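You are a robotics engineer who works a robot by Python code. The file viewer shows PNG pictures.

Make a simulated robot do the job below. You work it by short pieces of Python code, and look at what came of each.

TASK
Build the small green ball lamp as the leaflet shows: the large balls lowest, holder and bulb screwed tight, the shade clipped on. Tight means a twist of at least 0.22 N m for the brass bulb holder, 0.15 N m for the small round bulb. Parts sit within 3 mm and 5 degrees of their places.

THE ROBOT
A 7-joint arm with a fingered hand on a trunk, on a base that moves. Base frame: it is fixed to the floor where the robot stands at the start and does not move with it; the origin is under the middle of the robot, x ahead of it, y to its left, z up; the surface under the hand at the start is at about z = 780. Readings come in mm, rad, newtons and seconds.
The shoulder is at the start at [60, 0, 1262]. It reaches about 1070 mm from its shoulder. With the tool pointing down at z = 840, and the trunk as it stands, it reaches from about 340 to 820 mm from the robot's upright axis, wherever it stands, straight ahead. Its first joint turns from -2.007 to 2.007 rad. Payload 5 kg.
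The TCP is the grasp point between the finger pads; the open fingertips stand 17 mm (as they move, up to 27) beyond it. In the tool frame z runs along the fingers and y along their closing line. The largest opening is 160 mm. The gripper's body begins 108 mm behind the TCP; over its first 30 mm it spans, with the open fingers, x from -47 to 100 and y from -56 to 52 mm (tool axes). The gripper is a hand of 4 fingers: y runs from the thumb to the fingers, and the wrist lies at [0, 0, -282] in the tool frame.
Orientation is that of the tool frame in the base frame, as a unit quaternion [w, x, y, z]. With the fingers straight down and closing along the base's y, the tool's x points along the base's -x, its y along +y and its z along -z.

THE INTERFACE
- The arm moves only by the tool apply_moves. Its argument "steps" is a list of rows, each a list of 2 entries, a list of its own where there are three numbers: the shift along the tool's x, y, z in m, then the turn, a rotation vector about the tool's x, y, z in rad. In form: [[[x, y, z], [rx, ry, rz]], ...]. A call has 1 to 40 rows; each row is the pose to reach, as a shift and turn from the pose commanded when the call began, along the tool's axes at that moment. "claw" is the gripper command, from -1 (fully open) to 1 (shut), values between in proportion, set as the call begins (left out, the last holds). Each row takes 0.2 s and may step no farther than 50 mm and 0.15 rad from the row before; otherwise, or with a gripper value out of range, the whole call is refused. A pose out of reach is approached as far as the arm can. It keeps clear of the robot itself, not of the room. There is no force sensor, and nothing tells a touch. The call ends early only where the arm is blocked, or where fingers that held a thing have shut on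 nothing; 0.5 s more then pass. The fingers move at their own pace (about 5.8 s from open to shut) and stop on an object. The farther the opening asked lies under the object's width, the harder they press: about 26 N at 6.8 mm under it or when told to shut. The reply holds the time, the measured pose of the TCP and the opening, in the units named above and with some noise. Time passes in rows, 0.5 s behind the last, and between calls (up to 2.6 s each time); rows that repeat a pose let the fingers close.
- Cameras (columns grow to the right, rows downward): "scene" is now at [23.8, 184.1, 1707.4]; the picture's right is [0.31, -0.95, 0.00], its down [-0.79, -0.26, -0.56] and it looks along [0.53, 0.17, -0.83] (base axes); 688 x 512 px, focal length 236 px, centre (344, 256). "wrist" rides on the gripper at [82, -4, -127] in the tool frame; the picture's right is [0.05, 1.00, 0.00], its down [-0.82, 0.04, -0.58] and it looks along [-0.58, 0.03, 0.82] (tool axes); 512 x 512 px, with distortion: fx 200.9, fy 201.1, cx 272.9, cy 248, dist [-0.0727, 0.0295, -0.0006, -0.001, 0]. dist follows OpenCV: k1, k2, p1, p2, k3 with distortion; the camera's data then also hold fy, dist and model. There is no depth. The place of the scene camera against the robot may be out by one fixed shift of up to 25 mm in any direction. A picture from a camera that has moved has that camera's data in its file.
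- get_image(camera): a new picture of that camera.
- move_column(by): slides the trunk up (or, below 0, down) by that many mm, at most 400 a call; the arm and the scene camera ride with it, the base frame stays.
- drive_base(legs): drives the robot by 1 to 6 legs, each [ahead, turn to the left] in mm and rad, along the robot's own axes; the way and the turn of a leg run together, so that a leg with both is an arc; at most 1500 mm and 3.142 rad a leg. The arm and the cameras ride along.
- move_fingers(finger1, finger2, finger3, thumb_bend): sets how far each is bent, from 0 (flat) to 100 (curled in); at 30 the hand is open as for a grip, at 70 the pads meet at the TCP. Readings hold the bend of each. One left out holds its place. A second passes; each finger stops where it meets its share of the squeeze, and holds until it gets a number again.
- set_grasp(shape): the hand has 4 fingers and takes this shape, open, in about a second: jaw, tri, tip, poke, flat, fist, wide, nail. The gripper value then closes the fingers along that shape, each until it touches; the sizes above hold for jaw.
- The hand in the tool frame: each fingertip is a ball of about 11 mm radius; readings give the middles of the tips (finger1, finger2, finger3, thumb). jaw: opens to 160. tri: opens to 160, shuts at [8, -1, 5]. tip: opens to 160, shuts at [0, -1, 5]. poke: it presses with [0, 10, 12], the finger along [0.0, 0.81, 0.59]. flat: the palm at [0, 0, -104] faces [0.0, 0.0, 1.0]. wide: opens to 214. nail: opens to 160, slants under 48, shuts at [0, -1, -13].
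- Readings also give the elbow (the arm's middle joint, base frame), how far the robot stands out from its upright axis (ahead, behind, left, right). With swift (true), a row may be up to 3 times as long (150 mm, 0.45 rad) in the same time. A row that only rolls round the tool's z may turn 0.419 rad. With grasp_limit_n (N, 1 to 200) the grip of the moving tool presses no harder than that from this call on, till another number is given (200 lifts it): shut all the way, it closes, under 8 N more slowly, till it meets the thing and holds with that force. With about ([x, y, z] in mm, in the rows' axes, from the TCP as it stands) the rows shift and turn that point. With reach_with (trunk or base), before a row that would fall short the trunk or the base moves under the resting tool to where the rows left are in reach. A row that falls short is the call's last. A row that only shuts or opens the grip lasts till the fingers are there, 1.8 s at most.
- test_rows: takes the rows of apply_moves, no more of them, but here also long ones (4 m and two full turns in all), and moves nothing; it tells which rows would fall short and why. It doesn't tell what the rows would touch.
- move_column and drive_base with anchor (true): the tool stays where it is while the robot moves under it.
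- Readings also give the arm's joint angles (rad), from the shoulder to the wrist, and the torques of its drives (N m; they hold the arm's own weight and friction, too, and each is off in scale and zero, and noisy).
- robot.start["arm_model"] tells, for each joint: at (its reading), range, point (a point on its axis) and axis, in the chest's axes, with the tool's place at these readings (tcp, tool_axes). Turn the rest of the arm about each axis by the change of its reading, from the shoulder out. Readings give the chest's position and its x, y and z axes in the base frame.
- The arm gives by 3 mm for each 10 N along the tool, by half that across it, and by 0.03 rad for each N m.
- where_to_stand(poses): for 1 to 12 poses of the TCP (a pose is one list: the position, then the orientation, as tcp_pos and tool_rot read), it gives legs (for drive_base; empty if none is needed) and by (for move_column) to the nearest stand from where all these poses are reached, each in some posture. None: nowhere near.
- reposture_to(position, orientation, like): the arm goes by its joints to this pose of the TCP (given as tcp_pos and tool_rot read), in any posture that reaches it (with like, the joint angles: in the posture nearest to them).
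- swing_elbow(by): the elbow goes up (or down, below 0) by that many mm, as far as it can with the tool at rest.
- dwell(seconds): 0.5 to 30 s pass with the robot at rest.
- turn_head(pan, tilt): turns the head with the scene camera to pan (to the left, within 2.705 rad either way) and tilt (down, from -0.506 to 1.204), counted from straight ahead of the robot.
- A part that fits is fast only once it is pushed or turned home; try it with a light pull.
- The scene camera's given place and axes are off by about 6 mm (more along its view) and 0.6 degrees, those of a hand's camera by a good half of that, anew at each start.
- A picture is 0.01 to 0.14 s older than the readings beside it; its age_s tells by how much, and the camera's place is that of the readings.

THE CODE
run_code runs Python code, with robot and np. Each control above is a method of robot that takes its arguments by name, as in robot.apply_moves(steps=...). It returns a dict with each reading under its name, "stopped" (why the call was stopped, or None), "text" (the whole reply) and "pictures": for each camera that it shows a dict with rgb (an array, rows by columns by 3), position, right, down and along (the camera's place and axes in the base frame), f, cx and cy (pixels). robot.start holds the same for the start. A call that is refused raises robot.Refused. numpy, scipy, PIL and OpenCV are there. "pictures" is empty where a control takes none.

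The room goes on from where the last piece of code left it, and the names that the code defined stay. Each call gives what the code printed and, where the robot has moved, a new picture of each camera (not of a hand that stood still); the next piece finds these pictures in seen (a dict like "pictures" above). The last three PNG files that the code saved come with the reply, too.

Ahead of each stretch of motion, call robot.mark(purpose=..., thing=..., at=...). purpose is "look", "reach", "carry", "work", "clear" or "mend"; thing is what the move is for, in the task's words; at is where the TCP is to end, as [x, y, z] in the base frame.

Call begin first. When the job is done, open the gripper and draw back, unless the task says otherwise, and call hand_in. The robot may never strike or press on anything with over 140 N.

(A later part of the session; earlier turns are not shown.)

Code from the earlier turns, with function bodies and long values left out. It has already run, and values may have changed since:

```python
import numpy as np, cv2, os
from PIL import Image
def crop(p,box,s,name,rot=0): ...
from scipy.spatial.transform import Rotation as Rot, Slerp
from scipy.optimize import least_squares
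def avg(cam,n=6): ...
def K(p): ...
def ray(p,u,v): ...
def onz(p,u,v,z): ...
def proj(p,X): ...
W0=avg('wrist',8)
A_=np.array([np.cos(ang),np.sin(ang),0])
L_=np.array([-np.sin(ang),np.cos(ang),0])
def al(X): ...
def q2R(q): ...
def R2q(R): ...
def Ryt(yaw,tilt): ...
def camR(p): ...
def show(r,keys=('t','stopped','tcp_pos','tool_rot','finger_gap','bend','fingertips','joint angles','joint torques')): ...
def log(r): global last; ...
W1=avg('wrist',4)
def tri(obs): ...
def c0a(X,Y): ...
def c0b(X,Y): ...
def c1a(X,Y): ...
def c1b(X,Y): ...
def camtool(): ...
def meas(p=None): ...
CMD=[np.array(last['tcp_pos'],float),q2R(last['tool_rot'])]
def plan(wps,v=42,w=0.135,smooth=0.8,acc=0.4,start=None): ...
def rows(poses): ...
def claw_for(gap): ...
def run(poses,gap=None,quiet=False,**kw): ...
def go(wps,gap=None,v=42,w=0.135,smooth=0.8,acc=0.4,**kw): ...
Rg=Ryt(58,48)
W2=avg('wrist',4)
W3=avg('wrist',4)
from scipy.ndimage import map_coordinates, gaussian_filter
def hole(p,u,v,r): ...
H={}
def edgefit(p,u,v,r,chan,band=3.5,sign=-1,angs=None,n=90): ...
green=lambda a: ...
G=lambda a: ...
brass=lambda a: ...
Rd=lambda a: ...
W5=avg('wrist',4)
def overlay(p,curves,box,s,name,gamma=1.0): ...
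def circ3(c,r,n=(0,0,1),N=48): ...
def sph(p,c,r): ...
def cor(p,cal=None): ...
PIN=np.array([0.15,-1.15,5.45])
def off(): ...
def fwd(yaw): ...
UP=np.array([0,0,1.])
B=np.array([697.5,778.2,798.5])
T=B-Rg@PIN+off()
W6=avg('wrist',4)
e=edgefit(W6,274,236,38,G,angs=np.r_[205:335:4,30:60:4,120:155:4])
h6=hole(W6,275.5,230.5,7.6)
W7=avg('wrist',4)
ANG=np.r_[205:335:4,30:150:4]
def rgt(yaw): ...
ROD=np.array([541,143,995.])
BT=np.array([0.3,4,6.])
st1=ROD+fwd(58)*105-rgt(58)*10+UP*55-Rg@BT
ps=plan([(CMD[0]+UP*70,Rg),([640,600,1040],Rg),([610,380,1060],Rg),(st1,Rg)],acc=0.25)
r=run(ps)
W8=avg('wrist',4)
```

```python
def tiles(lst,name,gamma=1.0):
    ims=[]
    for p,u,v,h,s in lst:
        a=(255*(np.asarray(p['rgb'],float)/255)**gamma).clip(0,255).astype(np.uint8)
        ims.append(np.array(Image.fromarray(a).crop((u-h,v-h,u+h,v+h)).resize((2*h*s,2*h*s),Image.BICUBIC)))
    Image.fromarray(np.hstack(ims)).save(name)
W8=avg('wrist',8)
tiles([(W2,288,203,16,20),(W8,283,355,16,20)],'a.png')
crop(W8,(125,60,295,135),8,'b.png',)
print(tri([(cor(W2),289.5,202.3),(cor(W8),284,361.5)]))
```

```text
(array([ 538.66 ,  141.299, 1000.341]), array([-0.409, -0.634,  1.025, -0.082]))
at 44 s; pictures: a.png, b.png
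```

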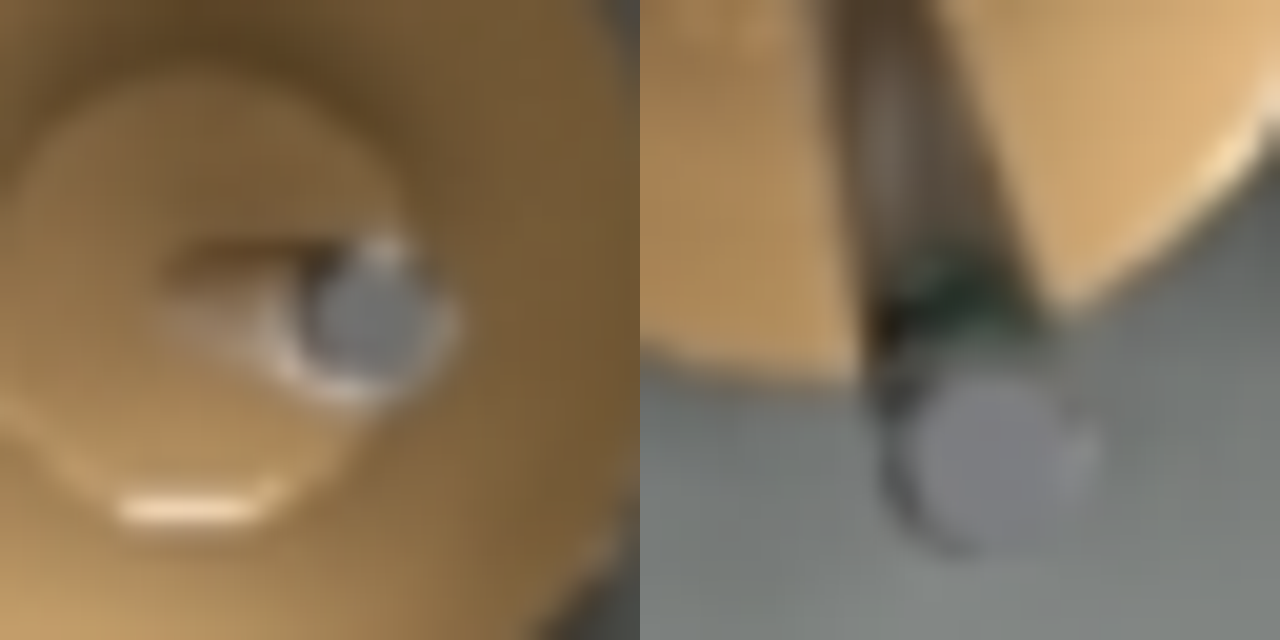

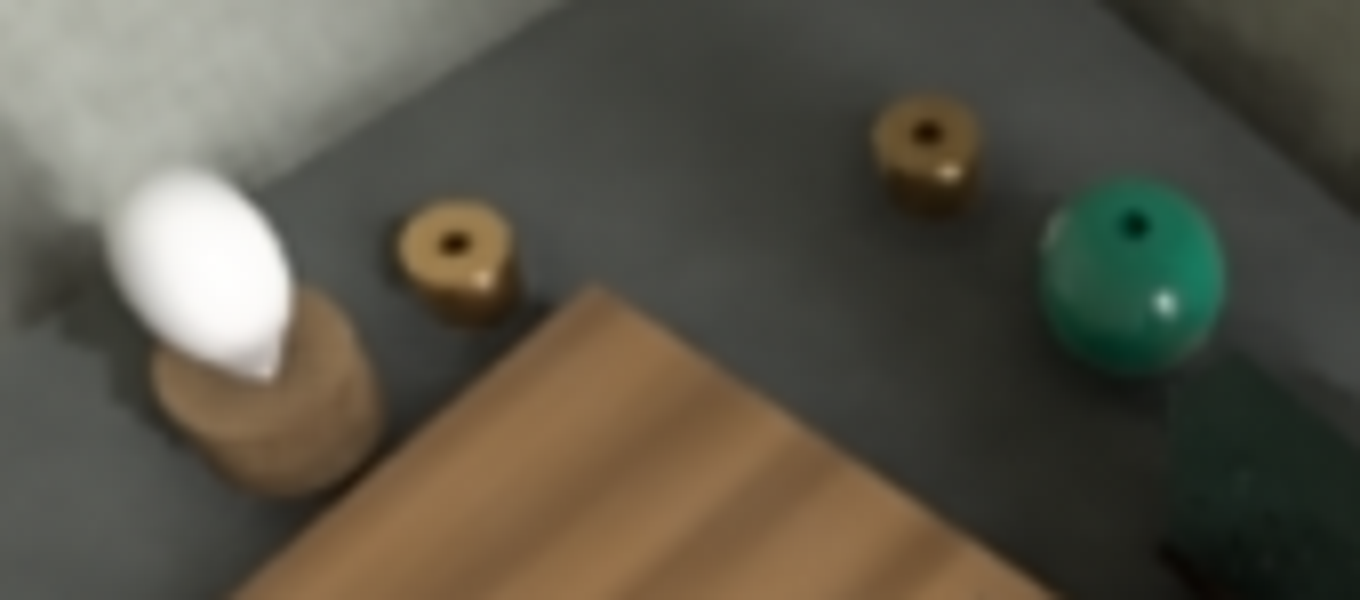

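```python
ROD=tri([(cor(W2),290.1,202.4),(cor(W8),284,361.5)])[0]; print(ROD)
st2=ROD+fwd(58)*34-rgt(58)*38+UP*42-Rg@BT+off()
q=cor(W8); q['position']=q['position']+st2-CMD[0]; print(proj(q,[ROD,ROD-UP*190]))
r=go([(st2,Rg)],v=25)
W9=avg('wrist',8); S9=avg('scene',4)
u,v=proj(cor(W9),ROD)[0]; print(u,v)
tiles([(W9,int(u),int(v),16,20)],'b.png')
crop(W9,(0,0,512,512),2.5,'a.png')
```

```text
[ 539.005  141.63  1001.778]
[[316.727 283.242]
 [291.4   288.067]]
t 45.0 rows 5 cmd [ 521.342  190.028 1048.62 ] err [-1.46  -1.419 -0.063] [ 0.002  0.003 -0.002] read [520.9, 189.0, 1048.2] gap 145.3
315.68487390236766 283.55436750969045
at 45 s; pictures: scene, wrist, b.png, a.png
```

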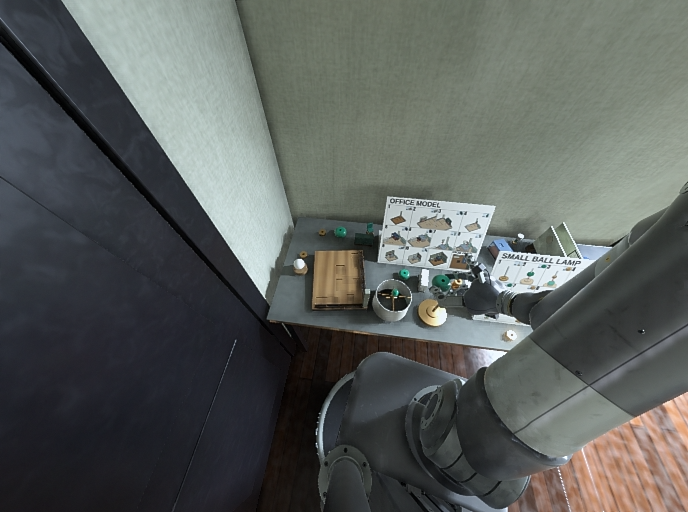

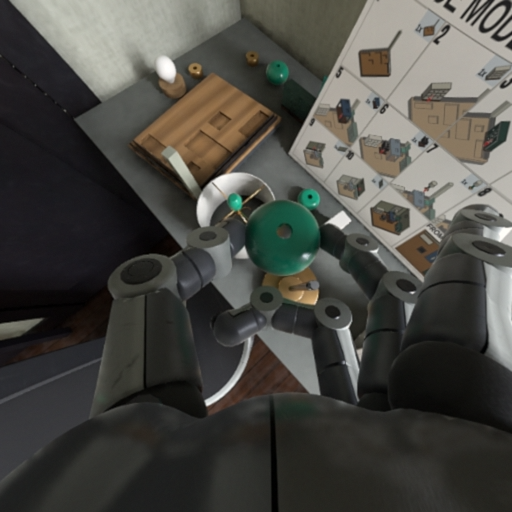

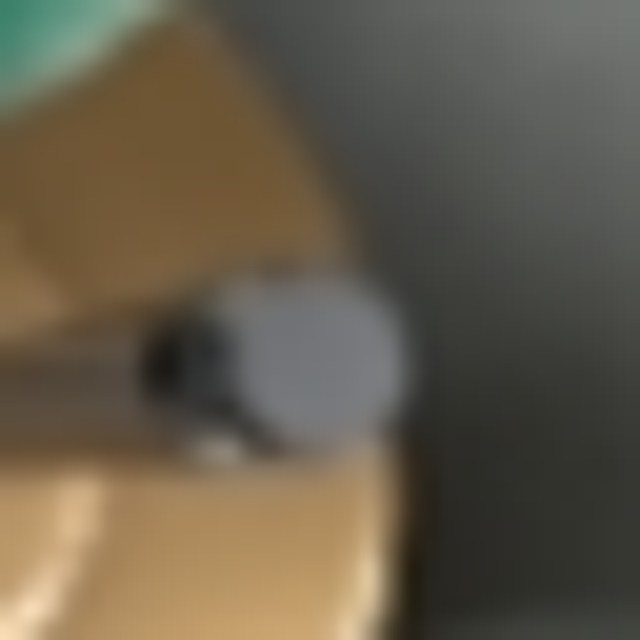

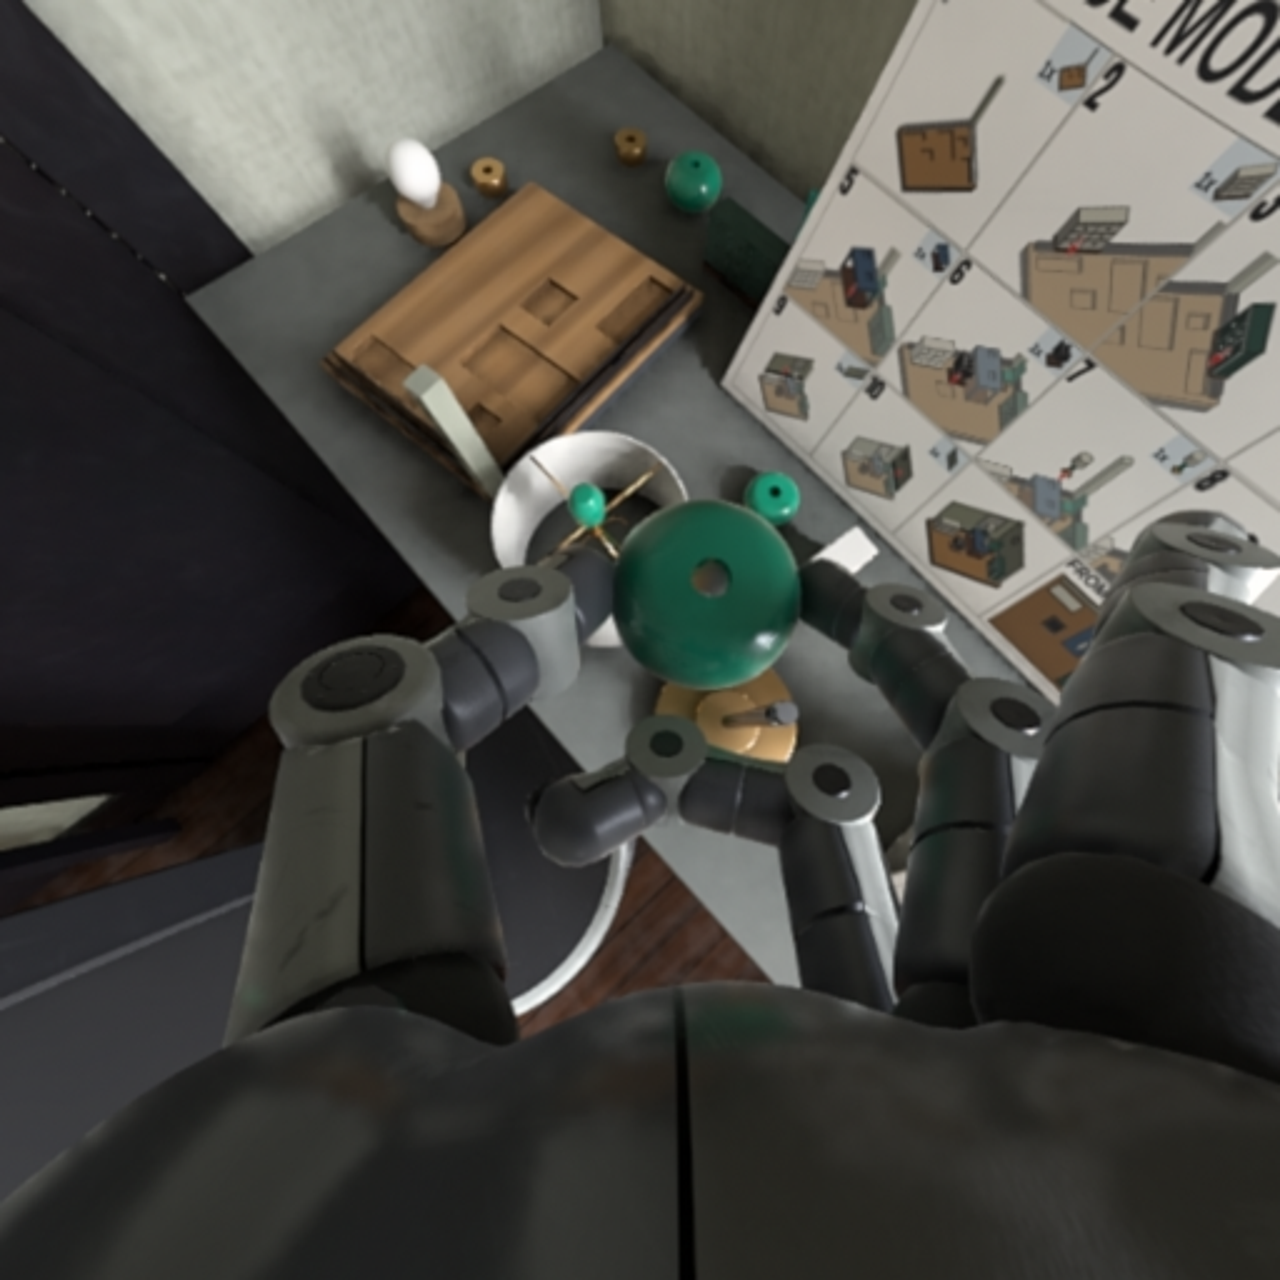

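```python
VIEWS=dict(W0=W0,W1=W1,W2=W2,W3=W3,W5=W5,W6=W6,W8=W8,W9=W9)
OBS={}
def addhole(n,X,views,rad=5.):
    for k in views:
        w=VIEWS[k]; q=cor(w); u,v=proj(q,X)[0]; r_=max(rad*201/((X-q['position'])@q['along']),1.8)
        g=gaussian_filter(np.asarray(w['rgb'],float).max(2),r_*0.5); iu,iv=int(round(u)),int(round(v)); h=3
        sub=g[iv-h:iv+h+1,iu-h:iu+h+1]; j,i=np.unravel_index(sub.argmin(),sub.shape)
        if r_>4: i=j=h
        uu,vv,ax=hole(w,iu-h+i,iv-h+j,r_); print(n,k,np.array([uu,vv]),np.array([uu-u,vv-v]),ax)
        OBS.setdefault(n,{})[k]=(uu,vv)
addhole('s2',np.array([616,741,799.]),['W3','W5','W6','W8','W9'])
addhole('s1',np.array([770,710,799.]),['W3','W8','W9'])
addhole('b2',np.array([796,626,817.]),['W8','W9'])
addhole('b3',np.array([674,284,808.]),['W2','W9'])
addhole('b1',np.array([697.5,778,815.]),['W3','W5','W6'])
for n in ['s3','b4']: OBS[n]={k:h[1:] for k,h in zip(['W0','W1','W2'],H[n])}
OBS['rod']=dict(W2=(290.1,202.4),W8=(284,361.5),W9=(314.6,284.6))
for n,o in OBS.items(): print(n,tri([(cor(VIEWS[k]),*uv) for k,uv in o.items()]))
# planes
def rectify(p,O,e1,e2,w,h,s=1.5):
    gx,gy=np.meshgrid(np.arange(int(w/s))*s,np.arange(int(h/s))*s)
    X=O+gx[...,None]*e1+gy[...,None]*e2
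    uv=proj(p,X.reshape(-1,3)).reshape(*gx.shape,2).astype(np.float32)
    return cv2.remap(np.asarray(p['rgb'],np.float32),uv[...,0],uv[...,1],cv2.INTER_CUBIC),uv
c=tri([(cor(W2),404,134),(cor(W8),276.5,181),(cor(W9),288.5,154)]); print(c,al(c[0]))
c2=tri([(cor(W2),488,186),(cor(W8),362.5,139.5),(cor(W9),375.5,103)]); print(c2,al(c2[0]))
c3=tri([(cor(W1),351.5,204),(cor(W2),259,266)]); print(c3,al(c3[0]))
c4=tri([(cor(W1),306.5,328.5),(cor(W2),294,385.5)]); print(c4,al(c4[0]))
```

```text
s2 W3 [237.063 302.974] [ 0.443 -0.21 ] [6.934 7.37 ]
s2 W5 [218.856 321.268] [0.81  0.021] [10.027 10.809]
s2 W6 [200.009 338.618] [0.935 0.635] [15. 16.]
s2 W8 [181.378  90.009] [-0.902 -0.205] [2.691 3.544]
s2 W9 [194.534  67.591] [-1.113 -0.892] [2.737 3.577]
s1 W3 [343.361 265.614] [-0.304 -0.416] [6.674 7.296]
s1 W8 [240.452  76.222] [-1.534 -0.559] [2.761 3.456]
s1 W9 [251.817  55.222] [-1.523 -1.049] [2.554 3.463]
b2 W8 [266.41   87.676] [-0.155 -0.629] [3.019 3.189]
b2 W9 [278.104  65.254] [ 0.195 -1.138] [2.659 2.728]
b3 W2 [367.125 176.864] [ 0.161 -0.036] [4.043 4.372]
b3 W9 [309.588 196.239] [-0.603  0.06 ] [3.883 4.077]
b1 W3 [276.201 246.91 ] [ 0.152 -0.581] [7.518 7.672]
b1 W5 [272.237 244.665] [ 0.046 -0.242] [10.596 10.856]
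b1 W6 [275.641 230.232] [-0.124  0.519] [15.507 15.946]
s2 (array([615.725, 740.969, 800.268]), array([-0.75 ,  0.383, -1.35 ,  0.332, -1.875,  0.018,  0.603, -0.239,  0.852,  0.399]))
s1 (array([767.095, 711.17 , 801.618]), array([-1.112,  0.483,  0.217, -0.399,  0.297, -0.01 ]))
b2 (array([790.278, 616.656, 827.023]), array([ 0.027,  0.023, -0.026, -0.024]))
b3 (array([678.875, 288.787, 794.928]), array([ 0.007, -0.007,  0.003,  0.009]))
b1 (array([699.472, 780.335, 804.477]), array([-0.16 ,  0.152,  0.138, -0.201,  0.109, -0.008]))
s3 (array([ 555.476, -156.371,  794.348]), array([-0.437,  0.758,  0.297, -0.437, -0.15 , -0.212]))
b4 (array([ 576.011, -247.412,  805.29 ]), array([-0.367,  0.674,  0.325, -0.579, -0.041, -0.061]))
rod (array([538.697, 141.302, 999.833]), array([-1.023, -0.723,  1.005, -0.291,  0.506, -0.487]))
(array([696.64 , 405.681, 791.982]), array([-0.92 ,  0.381, -0.051, -0.395,  0.171, -0.411])) [769.206 241.26  791.982]
(array([811.21 , 335.912, 932.308]), array([-1.933, -0.176,  0.765, -1.349,  0.253,  0.079])) [865.472 147.842 932.308]
(array([572.652, -16.33 , 787.925]), array([-0.506,  0.963, -0.54 , -0.7  ])) [ 554.803 -142.794  787.925]
(array([ 712.724, -117.362,  982.358]), array([ 0.222, -0.603,  0.211,  0.665])) [ 669.011 -272.349  982.358]
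at 45 s; pictures: none, as the robot has not moved
```

```python
def wl(a,l,z): return a*A_+l*L_+z*UP
sl=np.radians(29.3); eup=A_*np.sin(sl)+UP*np.cos(sl)
PL=dict(off=(wl(766,241,788)+eup*300,-L_,-eup,420,305,['W2','W8','W9']),
        lamp=(wl(555,-143,788)+eup*300,-L_,-eup,420,305,['W0','W1','W2']),
        board=(wl(830,540,808),-L_,-A_,270,330,['W2','W8','W9']))
RECT={}
for (n,(O,e1,e2,w,h,vs)),fn in zip(PL.items(),['a.png','b.png','c.png']):
    ims=[]
    for k in vs:
        im,uv=rectify(cor(VIEWS[k]),O,e1,e2,w,h,1.0); RECT[n,k]=(im,uv); ims.append(im)
    Image.fromarray(np.hstack(ims).clip(0,255).astype(np.uint8)).save(fn)
im,uv=rectify(cor(W0),*PL['lamp'][:5],0.3); Image.fromarray(im.clip(0,255).astype(np.uint8)).save('b.png')
```

```text
at 45 s; pictures: a.png, c.png, b.png
```

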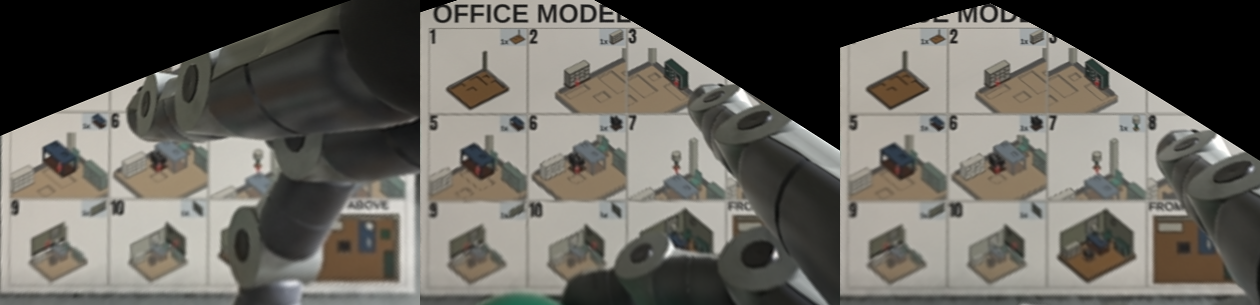

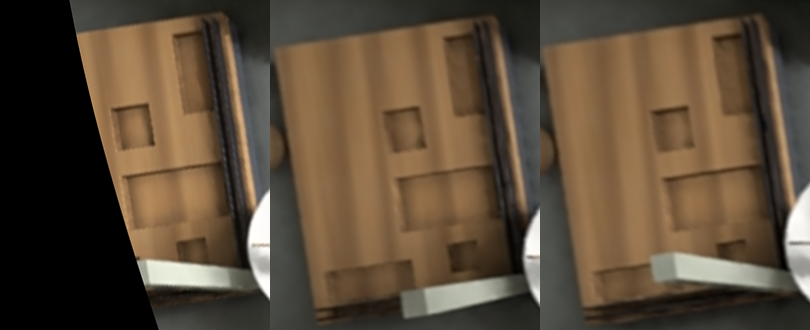

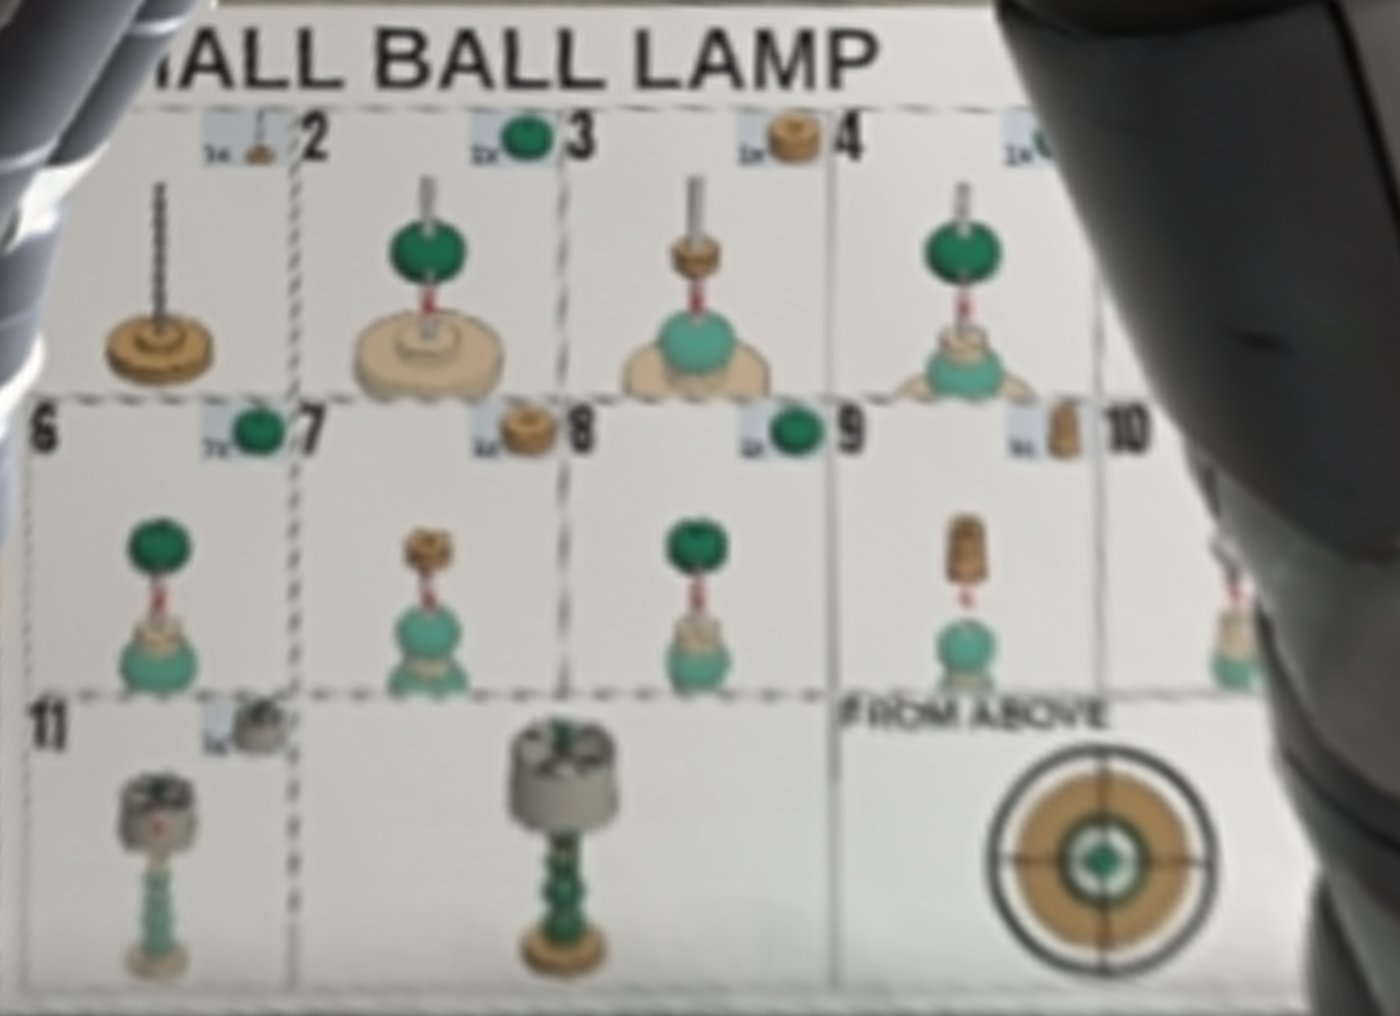

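```python
def gray(a): return gaussian_filter(np.asarray(a,np.float32).mean(2),1.0)
def match(a,b,x,y,h=18,s=7):
    T=a[y-h:y+h+1,x-h:x+h+1]; 
    if y-h-s<0 or x-h-s<0 or y+h+s+1>b.shape[0] or x+h+s+1>b.shape[1]: return None
    I=b[y-h-s:y+h+s+1,x-h-s:x+h+s+1]
    if T.min()<3 or I.min()<3: return None
    gy,gx=np.gradient(T); ev=np.linalg.eigvalsh([[np.mean(gx*gx),np.mean(gx*gy)],[np.mean(gx*gy),np.mean(gy*gy)]])
    if ev[0]<2.5: return None
    c=cv2.matchTemplate(I,T,cv2.TM_CCOEFF_NORMED); j,i=np.unravel_index(c.argmax(),c.shape)
    if c.max()<0.93 or min(i,j)==0 or max(i,j)==2*s: return None
    Hs=np.array([[c[j,i+1]-2*c[j,i]+c[j,i-1],(c[j+1,i+1]-c[j+1,i-1]-c[j-1,i+1]+c[j-1,i-1])/4],[0,c[j+1,i]-2*c[j,i]+c[j-1,i]]]); Hs[1,0]=Hs[0,1]
    d=-np.linalg.solve(Hs,[(c[j,i+1]-c[j,i-1])/2,(c[j+1,i]-c[j-1,i])/2])
    return x+i-s+d[0],y+j-s+d[1]
REF=dict(off='W9',lamp='W1',board='W9')
def addview(n,k):
    if (n,k) not in RECT: RECT[n,k]=rectify(cor(VIEWS[k]),*PL[n][:5],1.0)
    a,uva=RECT[n,REF[n]]; b,uvb=RECT[n,k]; a=gray(a); b=gray(b); cnt=0
    for y in range(28,a.shape[0]-25,28):
        for x in range(28,a.shape[1]-25,28):
            m=match(a,b,x,y)
            if m is None: continue
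            o=OBS.setdefault((n,x,y),{}); o[REF[n]]=tuple(uva[y,x].astype(float))
            o[k]=tuple(float(map_coordinates(uvb[...,c].astype(float),[[m[1]],[m[0]]],order=1)[0]) for c in range(2)); cnt+=1
    return cnt
for n in PL:
    for k in PL[n][5]:
        if k!=REF[n]: print(n,k,addview(n,k))
def BA(sp=0.4,sr=0.0008,use=None,verbose=True):
    vs=[k for k in VIEWS if use is None or k in use]
    names=[n for n,o in OBS.items() if sum(k in vs for k in o)>=2]
    ii=[];jj=[];xy=[]
    for i,n in enumerate(names):
        for k,uv in OBS[n].items():
            if k in vs:
                ii.append(i); jj.append(vs.index(k)); xy.append(cv2.undistortPointsIter(np.array([[uv]],float),K(W0),W0['dist'],None,None,(3,100,1e-9))[0,0])
    ii=np.array(ii);jj=np.array(jj);xy=np.array(xy); d0=np.c_[xy,np.ones(len(xy))]; d0/=np.linalg.norm(d0,axis=1)[:,None]
    R0=np.array([camR(VIEWS[k]) for k in vs]); P0=np.array([VIEWS[k]['position'] for k in vs])
    sg=np.array([[sp]*3+[sr]*3 if k!='W0' else [3]*3+[.004]*3 for k in vs])
    def model(x):
        dv=x[6:].reshape(-1,6)*sg
        R=Rot.from_rotvec(dv[:,3:]).as_matrix()@R0@Rot.from_rotvec(x[3:6]*1e-3).as_matrix(); Pp=P0+R0@x[:3]+dv[:,:3]
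        d=np.einsum('nab,nb->na',R[jj],d0); M=np.eye(3)-d[:,:,None]*d[:,None,:]; w=np.ones(len(d))
        for it in range(2):
            A=np.zeros((len(names),3,3)); b=np.zeros((len(names),3))
            np.add.at(A,ii,M*w[:,None,None]); np.add.at(b,ii,np.einsum('nab,nb->na',M,Pp[jj])*w[:,None])
            X=np.linalg.solve(A,b[...,None])[...,0]; w=1e5/((X[ii]-Pp[jj])**2).sum(1)
        c=np.einsum('nba,nb->na',R[jj],X[ii]-Pp[jj])
        return X,(c[:,:2]/c[:,2:]-xy)*201,R,Pp,dv
    def f(x):
        e=model(x)[1].ravel()/0.25; e=np.sign(e)*np.sqrt(2*(np.sqrt(1+e*e)-1))
        return np.r_[e,x[:3]/3.,x[3:6]/5.,x[6:]]
    s=least_squares(f,np.zeros(6+6*len(vs)),diff_step=None,jac='3-point')
    X,e,R,Pp,dv=model(s.x); sd=np.sqrt(np.diag(np.linalg.inv(s.jac.T@s.jac)))
    print('cal',s.x[:6],'sd',sd[:6],'rms',e.std())
    out={}
    for j,k in enumerate(vs):
        if verbose: print(k,dv[j,:3],dv[j,3:]*1e3,(jj==j).sum(),e[jj==j].std().round(2))
        q=dict(VIEWS[k]); q.update(position=Pp[j],right=R[j][:,0],down=R[j][:,1],along=R[j][:,2]); out[k]=q
    return np.r_[s.x[:3],s.x[3:6]*1e-3],dict(zip(names,X)),out
for sp,sr in [(0.05,0.0001),(0.5,0.001)]:
    cal,MAP,VC=BA(sp,sr)
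    print({k:v for k,v in MAP.items() if isinstance(k,str)})
```

```text
off W2 29
off W8 68
lamp W0 82
lamp W2 41
board W2 11
board W8 13
cal [-1.602 -5.148  0.618 -5.993 -0.792  5.208] sd [1.043 0.346 2.657 0.807 0.71  0.704] rms 0.1139858756397032
W0 [ 1.591 -0.973  0.316] [-0.722 -2.565  0.115] 84 0.04
W1 [ 0.011 -0.003  0.   ] [-0.002 -0.013 -0.009] 85 0.04
W2 [-0.015  0.015  0.004] [0.013 0.021 0.048] 85 0.17
W3 [-0.01  -0.    -0.003] [-0.     0.012  0.001] 3 0.11
W5 [-0.005 -0.003  0.002] [-0.002  0.004  0.   ] 2 0.08
W6 [ 0.008  0.003 -0.003] [ 0.002 -0.005 -0.001] 2 0.07
W8 [ 0.047 -0.057  0.051] [-0.009 -0.087 -0.1  ] 85 0.11
W9 [-0.037  0.046 -0.051] [0.002 0.084 0.054] 92 0.14
{'s2': array([618.08 , 743.761, 800.213]), 's1': array([771.359, 712.777, 800.345]), 'b2': array([795.771, 620.93 , 823.655]), 'b3': array([672.647, 284.534, 813.059]), 'b1': array([700.393, 781.665, 813.878]), 's3': array([ 554.091, -156.031,  792.987]), 'b4': array([ 573.896, -247.234,  804.93 ]), 'rod': array([ 539.417,  144.399, 1002.888])}
cal [-2.454 -3.882  0.181 -4.267 -0.367  4.793] sd [1.199 0.744 2.798 1.353 1.239 1.34 ] rms 0.10176273056147803
W0 [ 1.648 -1.097 -0.032] [-0.502 -2.32   0.499] 84 0.04
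W1 [ 0.137  0.069 -0.38 ] [-0.026  0.199 -0.076] 85 0.04
W2 [-0.2    0.027  0.265] [-0.589  0.034  1.375] 85 0.16
W3 [-0.088 -0.043 -0.206] [-0.043  0.138  0.04 ] 3 0.07
W5 [-0.033 -0.031  0.064] [-0.022  0.043 -0.023] 2 0.03
W6 [ 0.063  0.071 -0.004] [ 0.043 -0.039 -0.018] 2 0.01
W8 [ 0.244 -0.235  0.344] [ 0.659  0.038 -0.73 ] 85 0.09
W9 [-0.169  0.171 -0.081] [-0.24  -0.072 -0.846] 92 0.12
{'s2': array([617.273, 743.29 , 801.425]), 's1': array([770.011, 712.45 , 801.525]), 'b2': array([797.215, 624.127, 821.881]), 'b3': array([672.759, 284.901, 811.266]), 'b1': array([699.165, 781.146, 814.254]), 's3': array([ 554.037, -156.741,  793.912]), 'b4': array([ 573.949, -247.832,  805.737]), 'rod': array([ 538.511,  143.654, 1002.203])}
at 45 s; pictures: none, as the robot has not moved
```

```python
tiles([(W7,281,236,42,8),(W9,281,236,42,8)],'a.png',0.7)
tiles([(W7,282,231,12,25),(W9,282,231,12,25)],'b.png',0.7)
sat=lambda a:(a[...,1]-a[...,0])/(a[...,1]+20)
print(edgefit(W9,281,237,38.6,Rd,sign=1,band=2.5,angs=np.r_[235:335:3,30:135:3])[:2])
print(edgefit(W9,283,231,7,green,band=2.5,sign=1)[:2],edgefit(W7,282,231,7,green,band=2.5,sign=1)[:2])
for sp,sr,use in [(0.05,0.0001,None),(0.5,0.001,None),(0.3,0.001,['W8','W9']),(1.0,0.002,['W2','W8','W9'])]:
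    cal,M_,V_=BA(sp,sr,use,False); q=V_['W9']
    ball=q['position']+155*ray(q,281.8,237.2)
    print(M_['rod'],M_['rod']-q['position'],'rod-ball',M_['rod']-ball)
    print('foot',[onz(q,290.7,288.3,z)[:2] for z in (800,815)])
```

```text
(array([281.396, 237.304,  36.677]), np.float64(0.3878383789304967))
(array([283.903, 230.818,   7.459]), np.float64(0.29013264731578914)) (array([283.279, 231.348,   6.758]), np.float64(0.3720940498200038))
cal [-1.602 -5.148  0.618 -5.993 -0.792  5.208] sd [1.043 0.346 2.657 0.807 0.71  0.704] rms 0.1139858756397032
[ 539.417  144.399 1002.888] [  43.066  -17.322 -192.232] rod-ball [ 11.935 -46.849 -43.289]
foot [array([541.207, 143.32 ]), array([539.504, 144.019])]
cal [-2.454 -3.882  0.181 -4.267 -0.367  4.793] sd [1.199 0.744 2.798 1.353 1.239 1.34 ] rms 0.10176273056147803
[ 538.511  143.654 1002.203] [  43.7    -17.47  -193.004] rod-ball [ 12.337 -47.127 -44.136]
foot [array([540.248, 143.082]), array([538.523, 143.767])]
cal [ 0.     0.033 -0.002 -4.082 -1.893 -0.956] sd [3.    3.    3.    4.281 4.857 4.141] rms 0.09455901502587327
[ 538.905  139.227 1001.787] [  43.745  -17.198 -192.696] rod-ball [ 12.621 -47.031 -43.813]
foot [array([540.529, 138.631]), array([538.804, 139.308])]
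cal [-2.091 -3.408  0.771 -5.057  0.481  0.659] sd [1.593 1.241 2.86  2.786 2.292 4.619] rms 0.13063147728427335
[ 539.096  143.028 1001.613] [  43.989  -17.742 -192.958] rod-ball [ 12.605 -47.261 -44.067]
foot [array([540.886, 142.249]), array([539.145, 142.953])]
at 45 s; pictures: a.png, b.png
```

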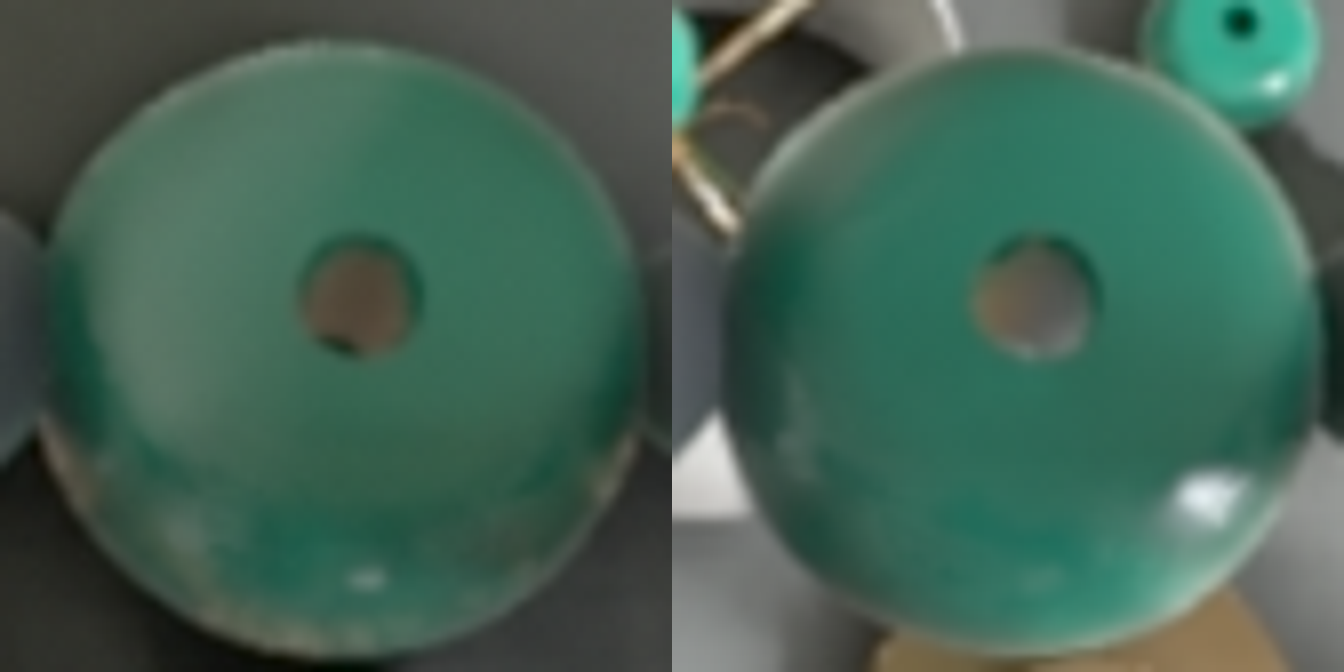

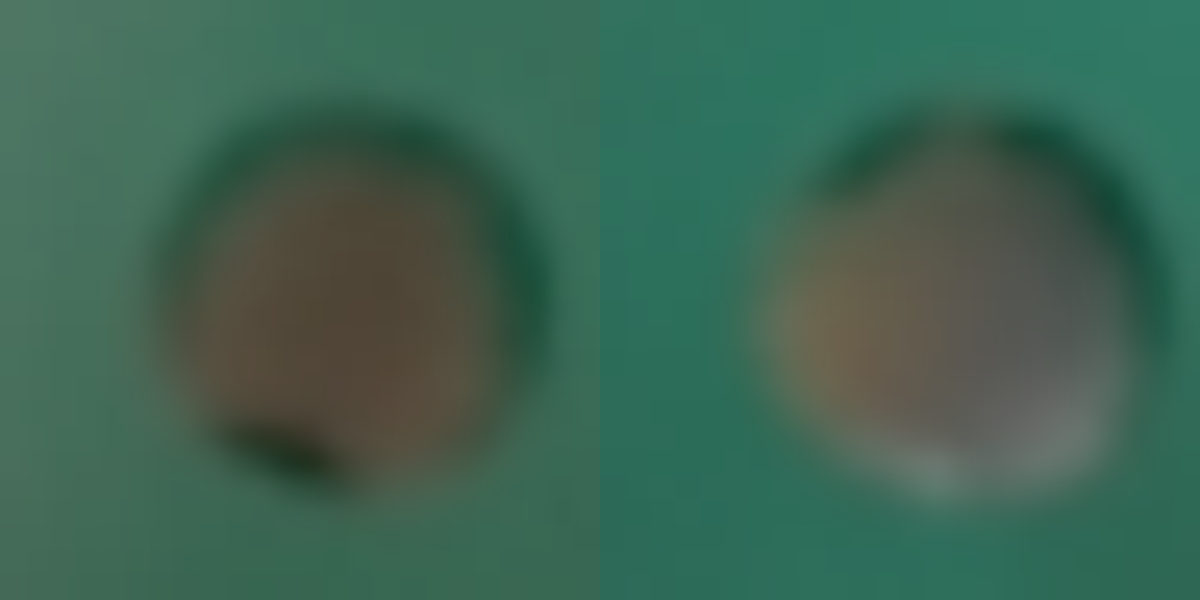

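```python
T=CMD[0]+np.array([12.9,-47.4,-19])
r=go([(T+UP*16,Rg),(T,Rg)],v=16,smooth=0.4); show(r,('joint angles','joint torques'))
W10=avg('wrist',6); S10=avg('scene',4); VIEWS['W10']=W10
print(addview('off','W10'),addview('board','W10'))
addhole('b3',np.array([674,284,808.]),['W10'])
e=edgefit(W10,281,237,36.7,Rd,sign=1,band=2.5,angs=np.r_[235:335:3,30:135:3]); print(e[:2],edgefit(W10,283,231,7,green,band=2.5,sign=1)[:2])
for sp,sr,use in [(0.05,0.0001,None),(0.5,0.001,None),(0.5,0.001,['W8','W9','W10'])]:
    cal,M_,V_=BA(sp,sr,use,use is not None); q=V_['W10']
    ball=q['position']+155*ray(q,281.0,237.3)
    print(M_['rod'],'rod-ball',M_['rod']-ball)
crop(W10,(150,130,410,350),5,'a.png'); crop(S10,(410,260,510,335),12,'b.png')
```

```text
t 46.7 rows 6 cmd [ 534.242  142.628 1029.62 ] err [ 0.987 -0.53  -0.148] [ 0.002  0.003 -0.001] read [534.9, 141.3, 1029.8] gap 145.3
joint angles : [0.37, 0.497, -0.325, 2.419, 1.023, 1.204, -1.62]
joint torques : [0.9, -28.18, 0.26, -2.11, 0.53, 1.75, 0.01]
68 14
b3 W10 [293.868 176.07 ] [-0.141 -1.006] [4.091 4.442]
(array([281.249, 237.57 ,  37.012]), np.float64(0.4901247645341854)) (array([284.001, 230.862,   7.4  ]), np.float64(0.347649276669727))
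cal [-1.144 -4.55   7.124 -8.336  2.497 -1.129] sd [1.034 0.385 2.621 0.828 0.684 0.728] rms 0.16644060740138653
[541.503 143.55  995.771] rod-ball [ -1.742  -1.364 -24.552]
cal [-1.822 -3.31  -0.048 -4.671 -1.285  4.202] sd [1.177 0.709 2.794 1.28  1.205 1.206] rms 0.10759639428826039
[ 539.015  143.267 1003.819] rod-ball [ -1.12   -0.068 -23.55 ]
cal [-0.017  0.001  0.013 -2.325 -0.782 -3.645] sd [3.    3.    3.    4.107 4.845 4.155] rms 0.10544572540229645
W8 [ 0.062 -0.08   0.415] [ 0.375 -0.03  -0.243] 85 0.11
W9 [ 0.525  0.177 -0.322] [-0.421 -0.995 -0.006] 96 0.1
W10 [-0.587 -0.098 -0.093] [-0.041  1.073  0.394] 83 0.1
[ 539.709  139.816 1003.553] rod-ball [ -0.912  -0.396 -23.047]
at 47 s; pictures: scene, wrist, a.png, b.png
```

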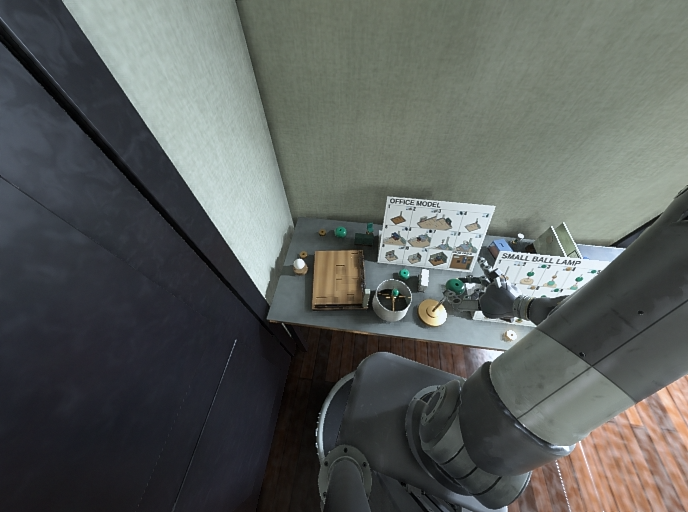

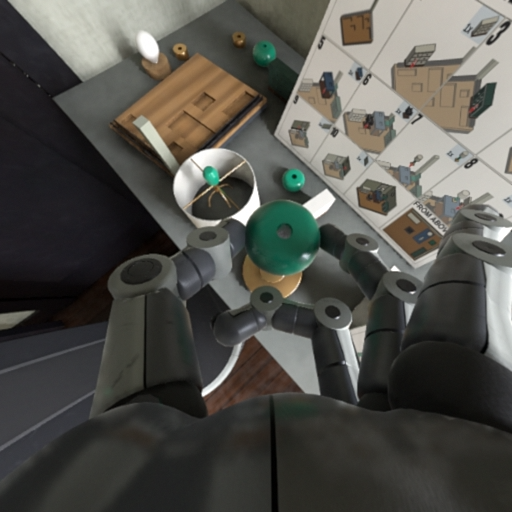

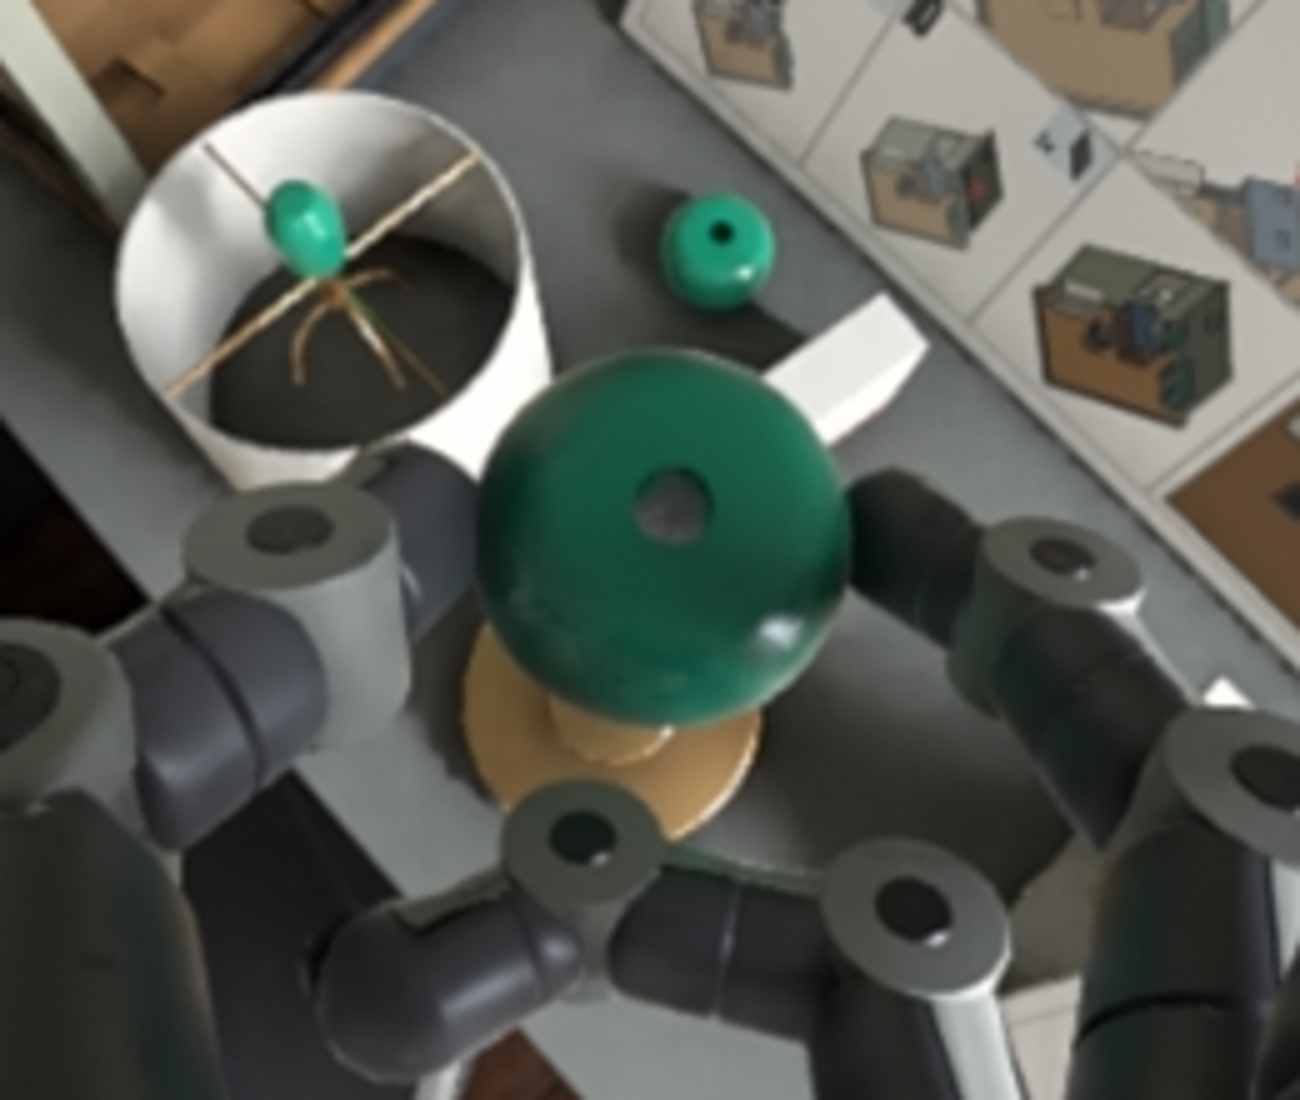

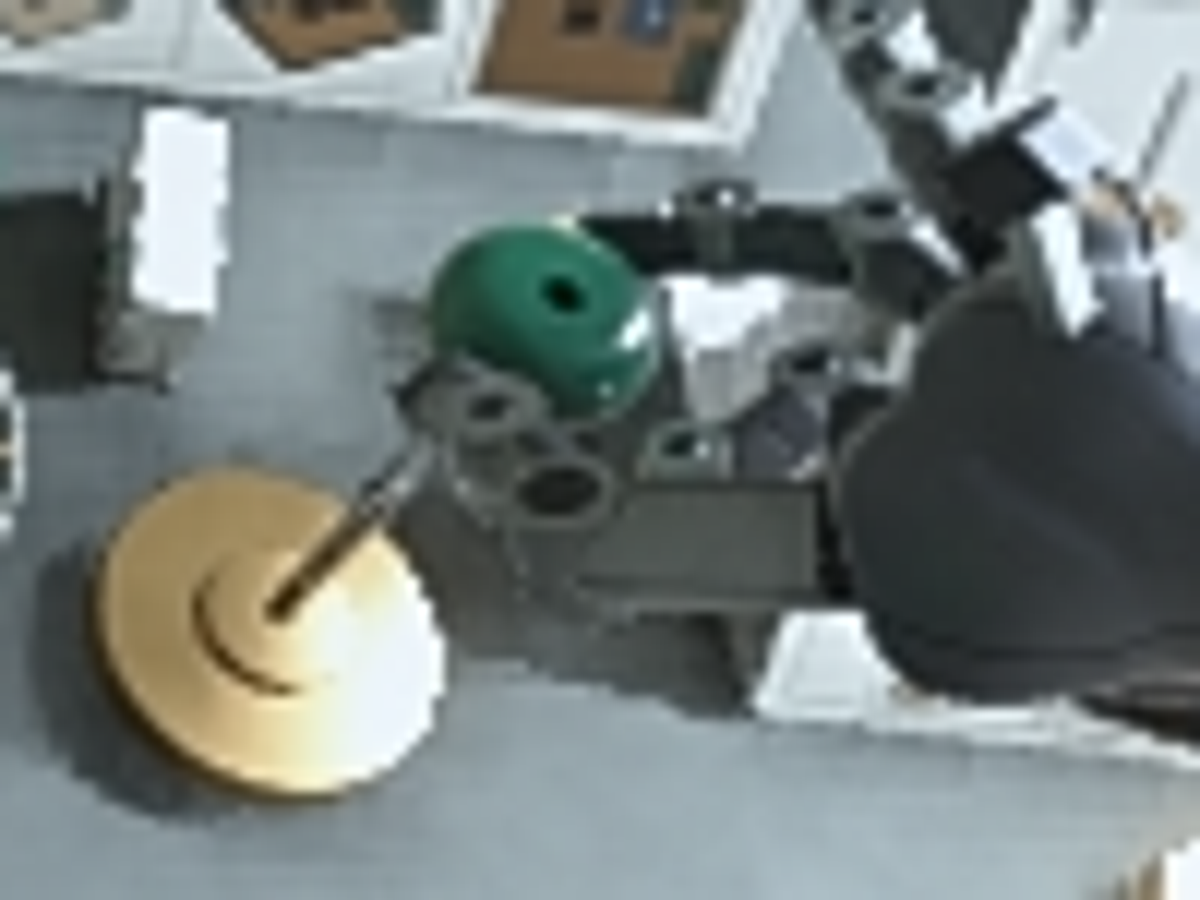

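```python
cal,MAP,VC=BA(0.6,0.0012,None,False); CAL_BA=cal.copy(); RODM=MAP['rod'].copy(); print(RODM)
def locate(w,sp=1.0,sr=0.0015,planes=('off','board','lamp')):
    q0=cor(w,CAL_BA); X=[];U=[]
    for n in planes:
        b,uvb=rectify(cor(w),*PL[n][:5],1.0); a=gray(RECT[n,REF[n]][0]); b=gray(b)
        for key in MAP:
            if isinstance(key,tuple) and key[0]==n and len(OBS[key])>=3:
                m=match(a,b,key[1],key[2])
                if m is None: continue
                X.append(MAP[key]); U.append([map_coordinates(uvb[...,c].astype(float),[[m[1]],[m[0]]],order=1)[0] for c in range(2)])
    if len(X)<5: print('locate: few points',len(X)); return q0
    X=np.array(X);U=np.array(U)
    def mk(x):
        R=Rot.from_rotvec(x[3:]*sr).as_matrix()@camR(q0); q=dict(q0); q.update(position=q0['position']+x[:3]*sp,right=R[:,0],down=R[:,1],along=R[:,2]); return q
    def f(x):
        e=(proj(mk(x),X)-U).ravel()/0.25; return np.r_[np.sign(e)*np.sqrt(2*(np.sqrt(1+e*e)-1)),x]
    s=least_squares(f,np.zeros(6),jac='3-point'); q=mk(s.x)
    print('locate n',len(X),'d',s.x[:3]*sp,s.x[3:]*sr*1e3,'rms',(proj(q,X)-U).std().round(2)); return q
robot.mark(purpose='carry',thing='large ball',at=[533,142,838])
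T=CMD[0]+np.array([-1.0,-0.3,0])
r=go([(T-UP*2,Rg),(T-UP*12,Rg)],v=3,smooth=0.3,acc=1); show(r,('fingertips','joint torques'))
def ballchk(n=4):
    w=avg('wrist',n); q=locate(w)
    e=edgefit(w,281,237,36.7,Rd,sign=1,band=2.5,angs=np.r_[235:335:3,30:135:3]); h=edgefit(w,283,231,7,green,band=2.5,sign=1); print(e[:2],h[:2])
    ball=q['position']+155*ray(q,*e[0][:2]); print('ball',ball,'rod-ball',RODM-ball); return w
W11=ballchk(); S11=avg('scene',3)
crop(W11,(150,130,410,350),5,'a.png'); crop(S11,(410,260,510,335),12,'b.png')
```

```text
cal [-1.883 -3.188  0.056 -4.604 -1.194  4.095] sd [1.21  0.79  2.803 1.372 1.318 1.342] rms 0.10724991362448644
[ 538.977  143.18  1003.544]
t 48.1 rows 5 cmd [ 533.242  142.328 1017.62 ] err [ 0.331  0.017 -0.203] [ 0.001  0.002 -0.003] read [533.0, 141.5, 1017.9] gap 145.2
fingertips : [[29.9, 123.7, -13.7], [0.7, 41.0, 7.4], [-30.3, -25.0, -53.3], [0.3, -32.9, 4.6]]
joint torques : [2.01, -26.99, 0.85, -1.94, 0.29, 1.71, -0.07]
locate n 72 d [-0.676 -0.144  0.838] [-0.165  1.906  0.518] rms 0.14
(array([281.269, 237.582,  37.088]), np.float64(0.5251326621914243)) (array([284.162, 230.873,   7.37 ]), np.float64(0.4046869505547178))
ball [ 538.603  143.473 1015.859] rod-ball [  0.373  -0.293 -12.315]
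at 48 s; pictures: scene, wrist, a.png, b.png
```

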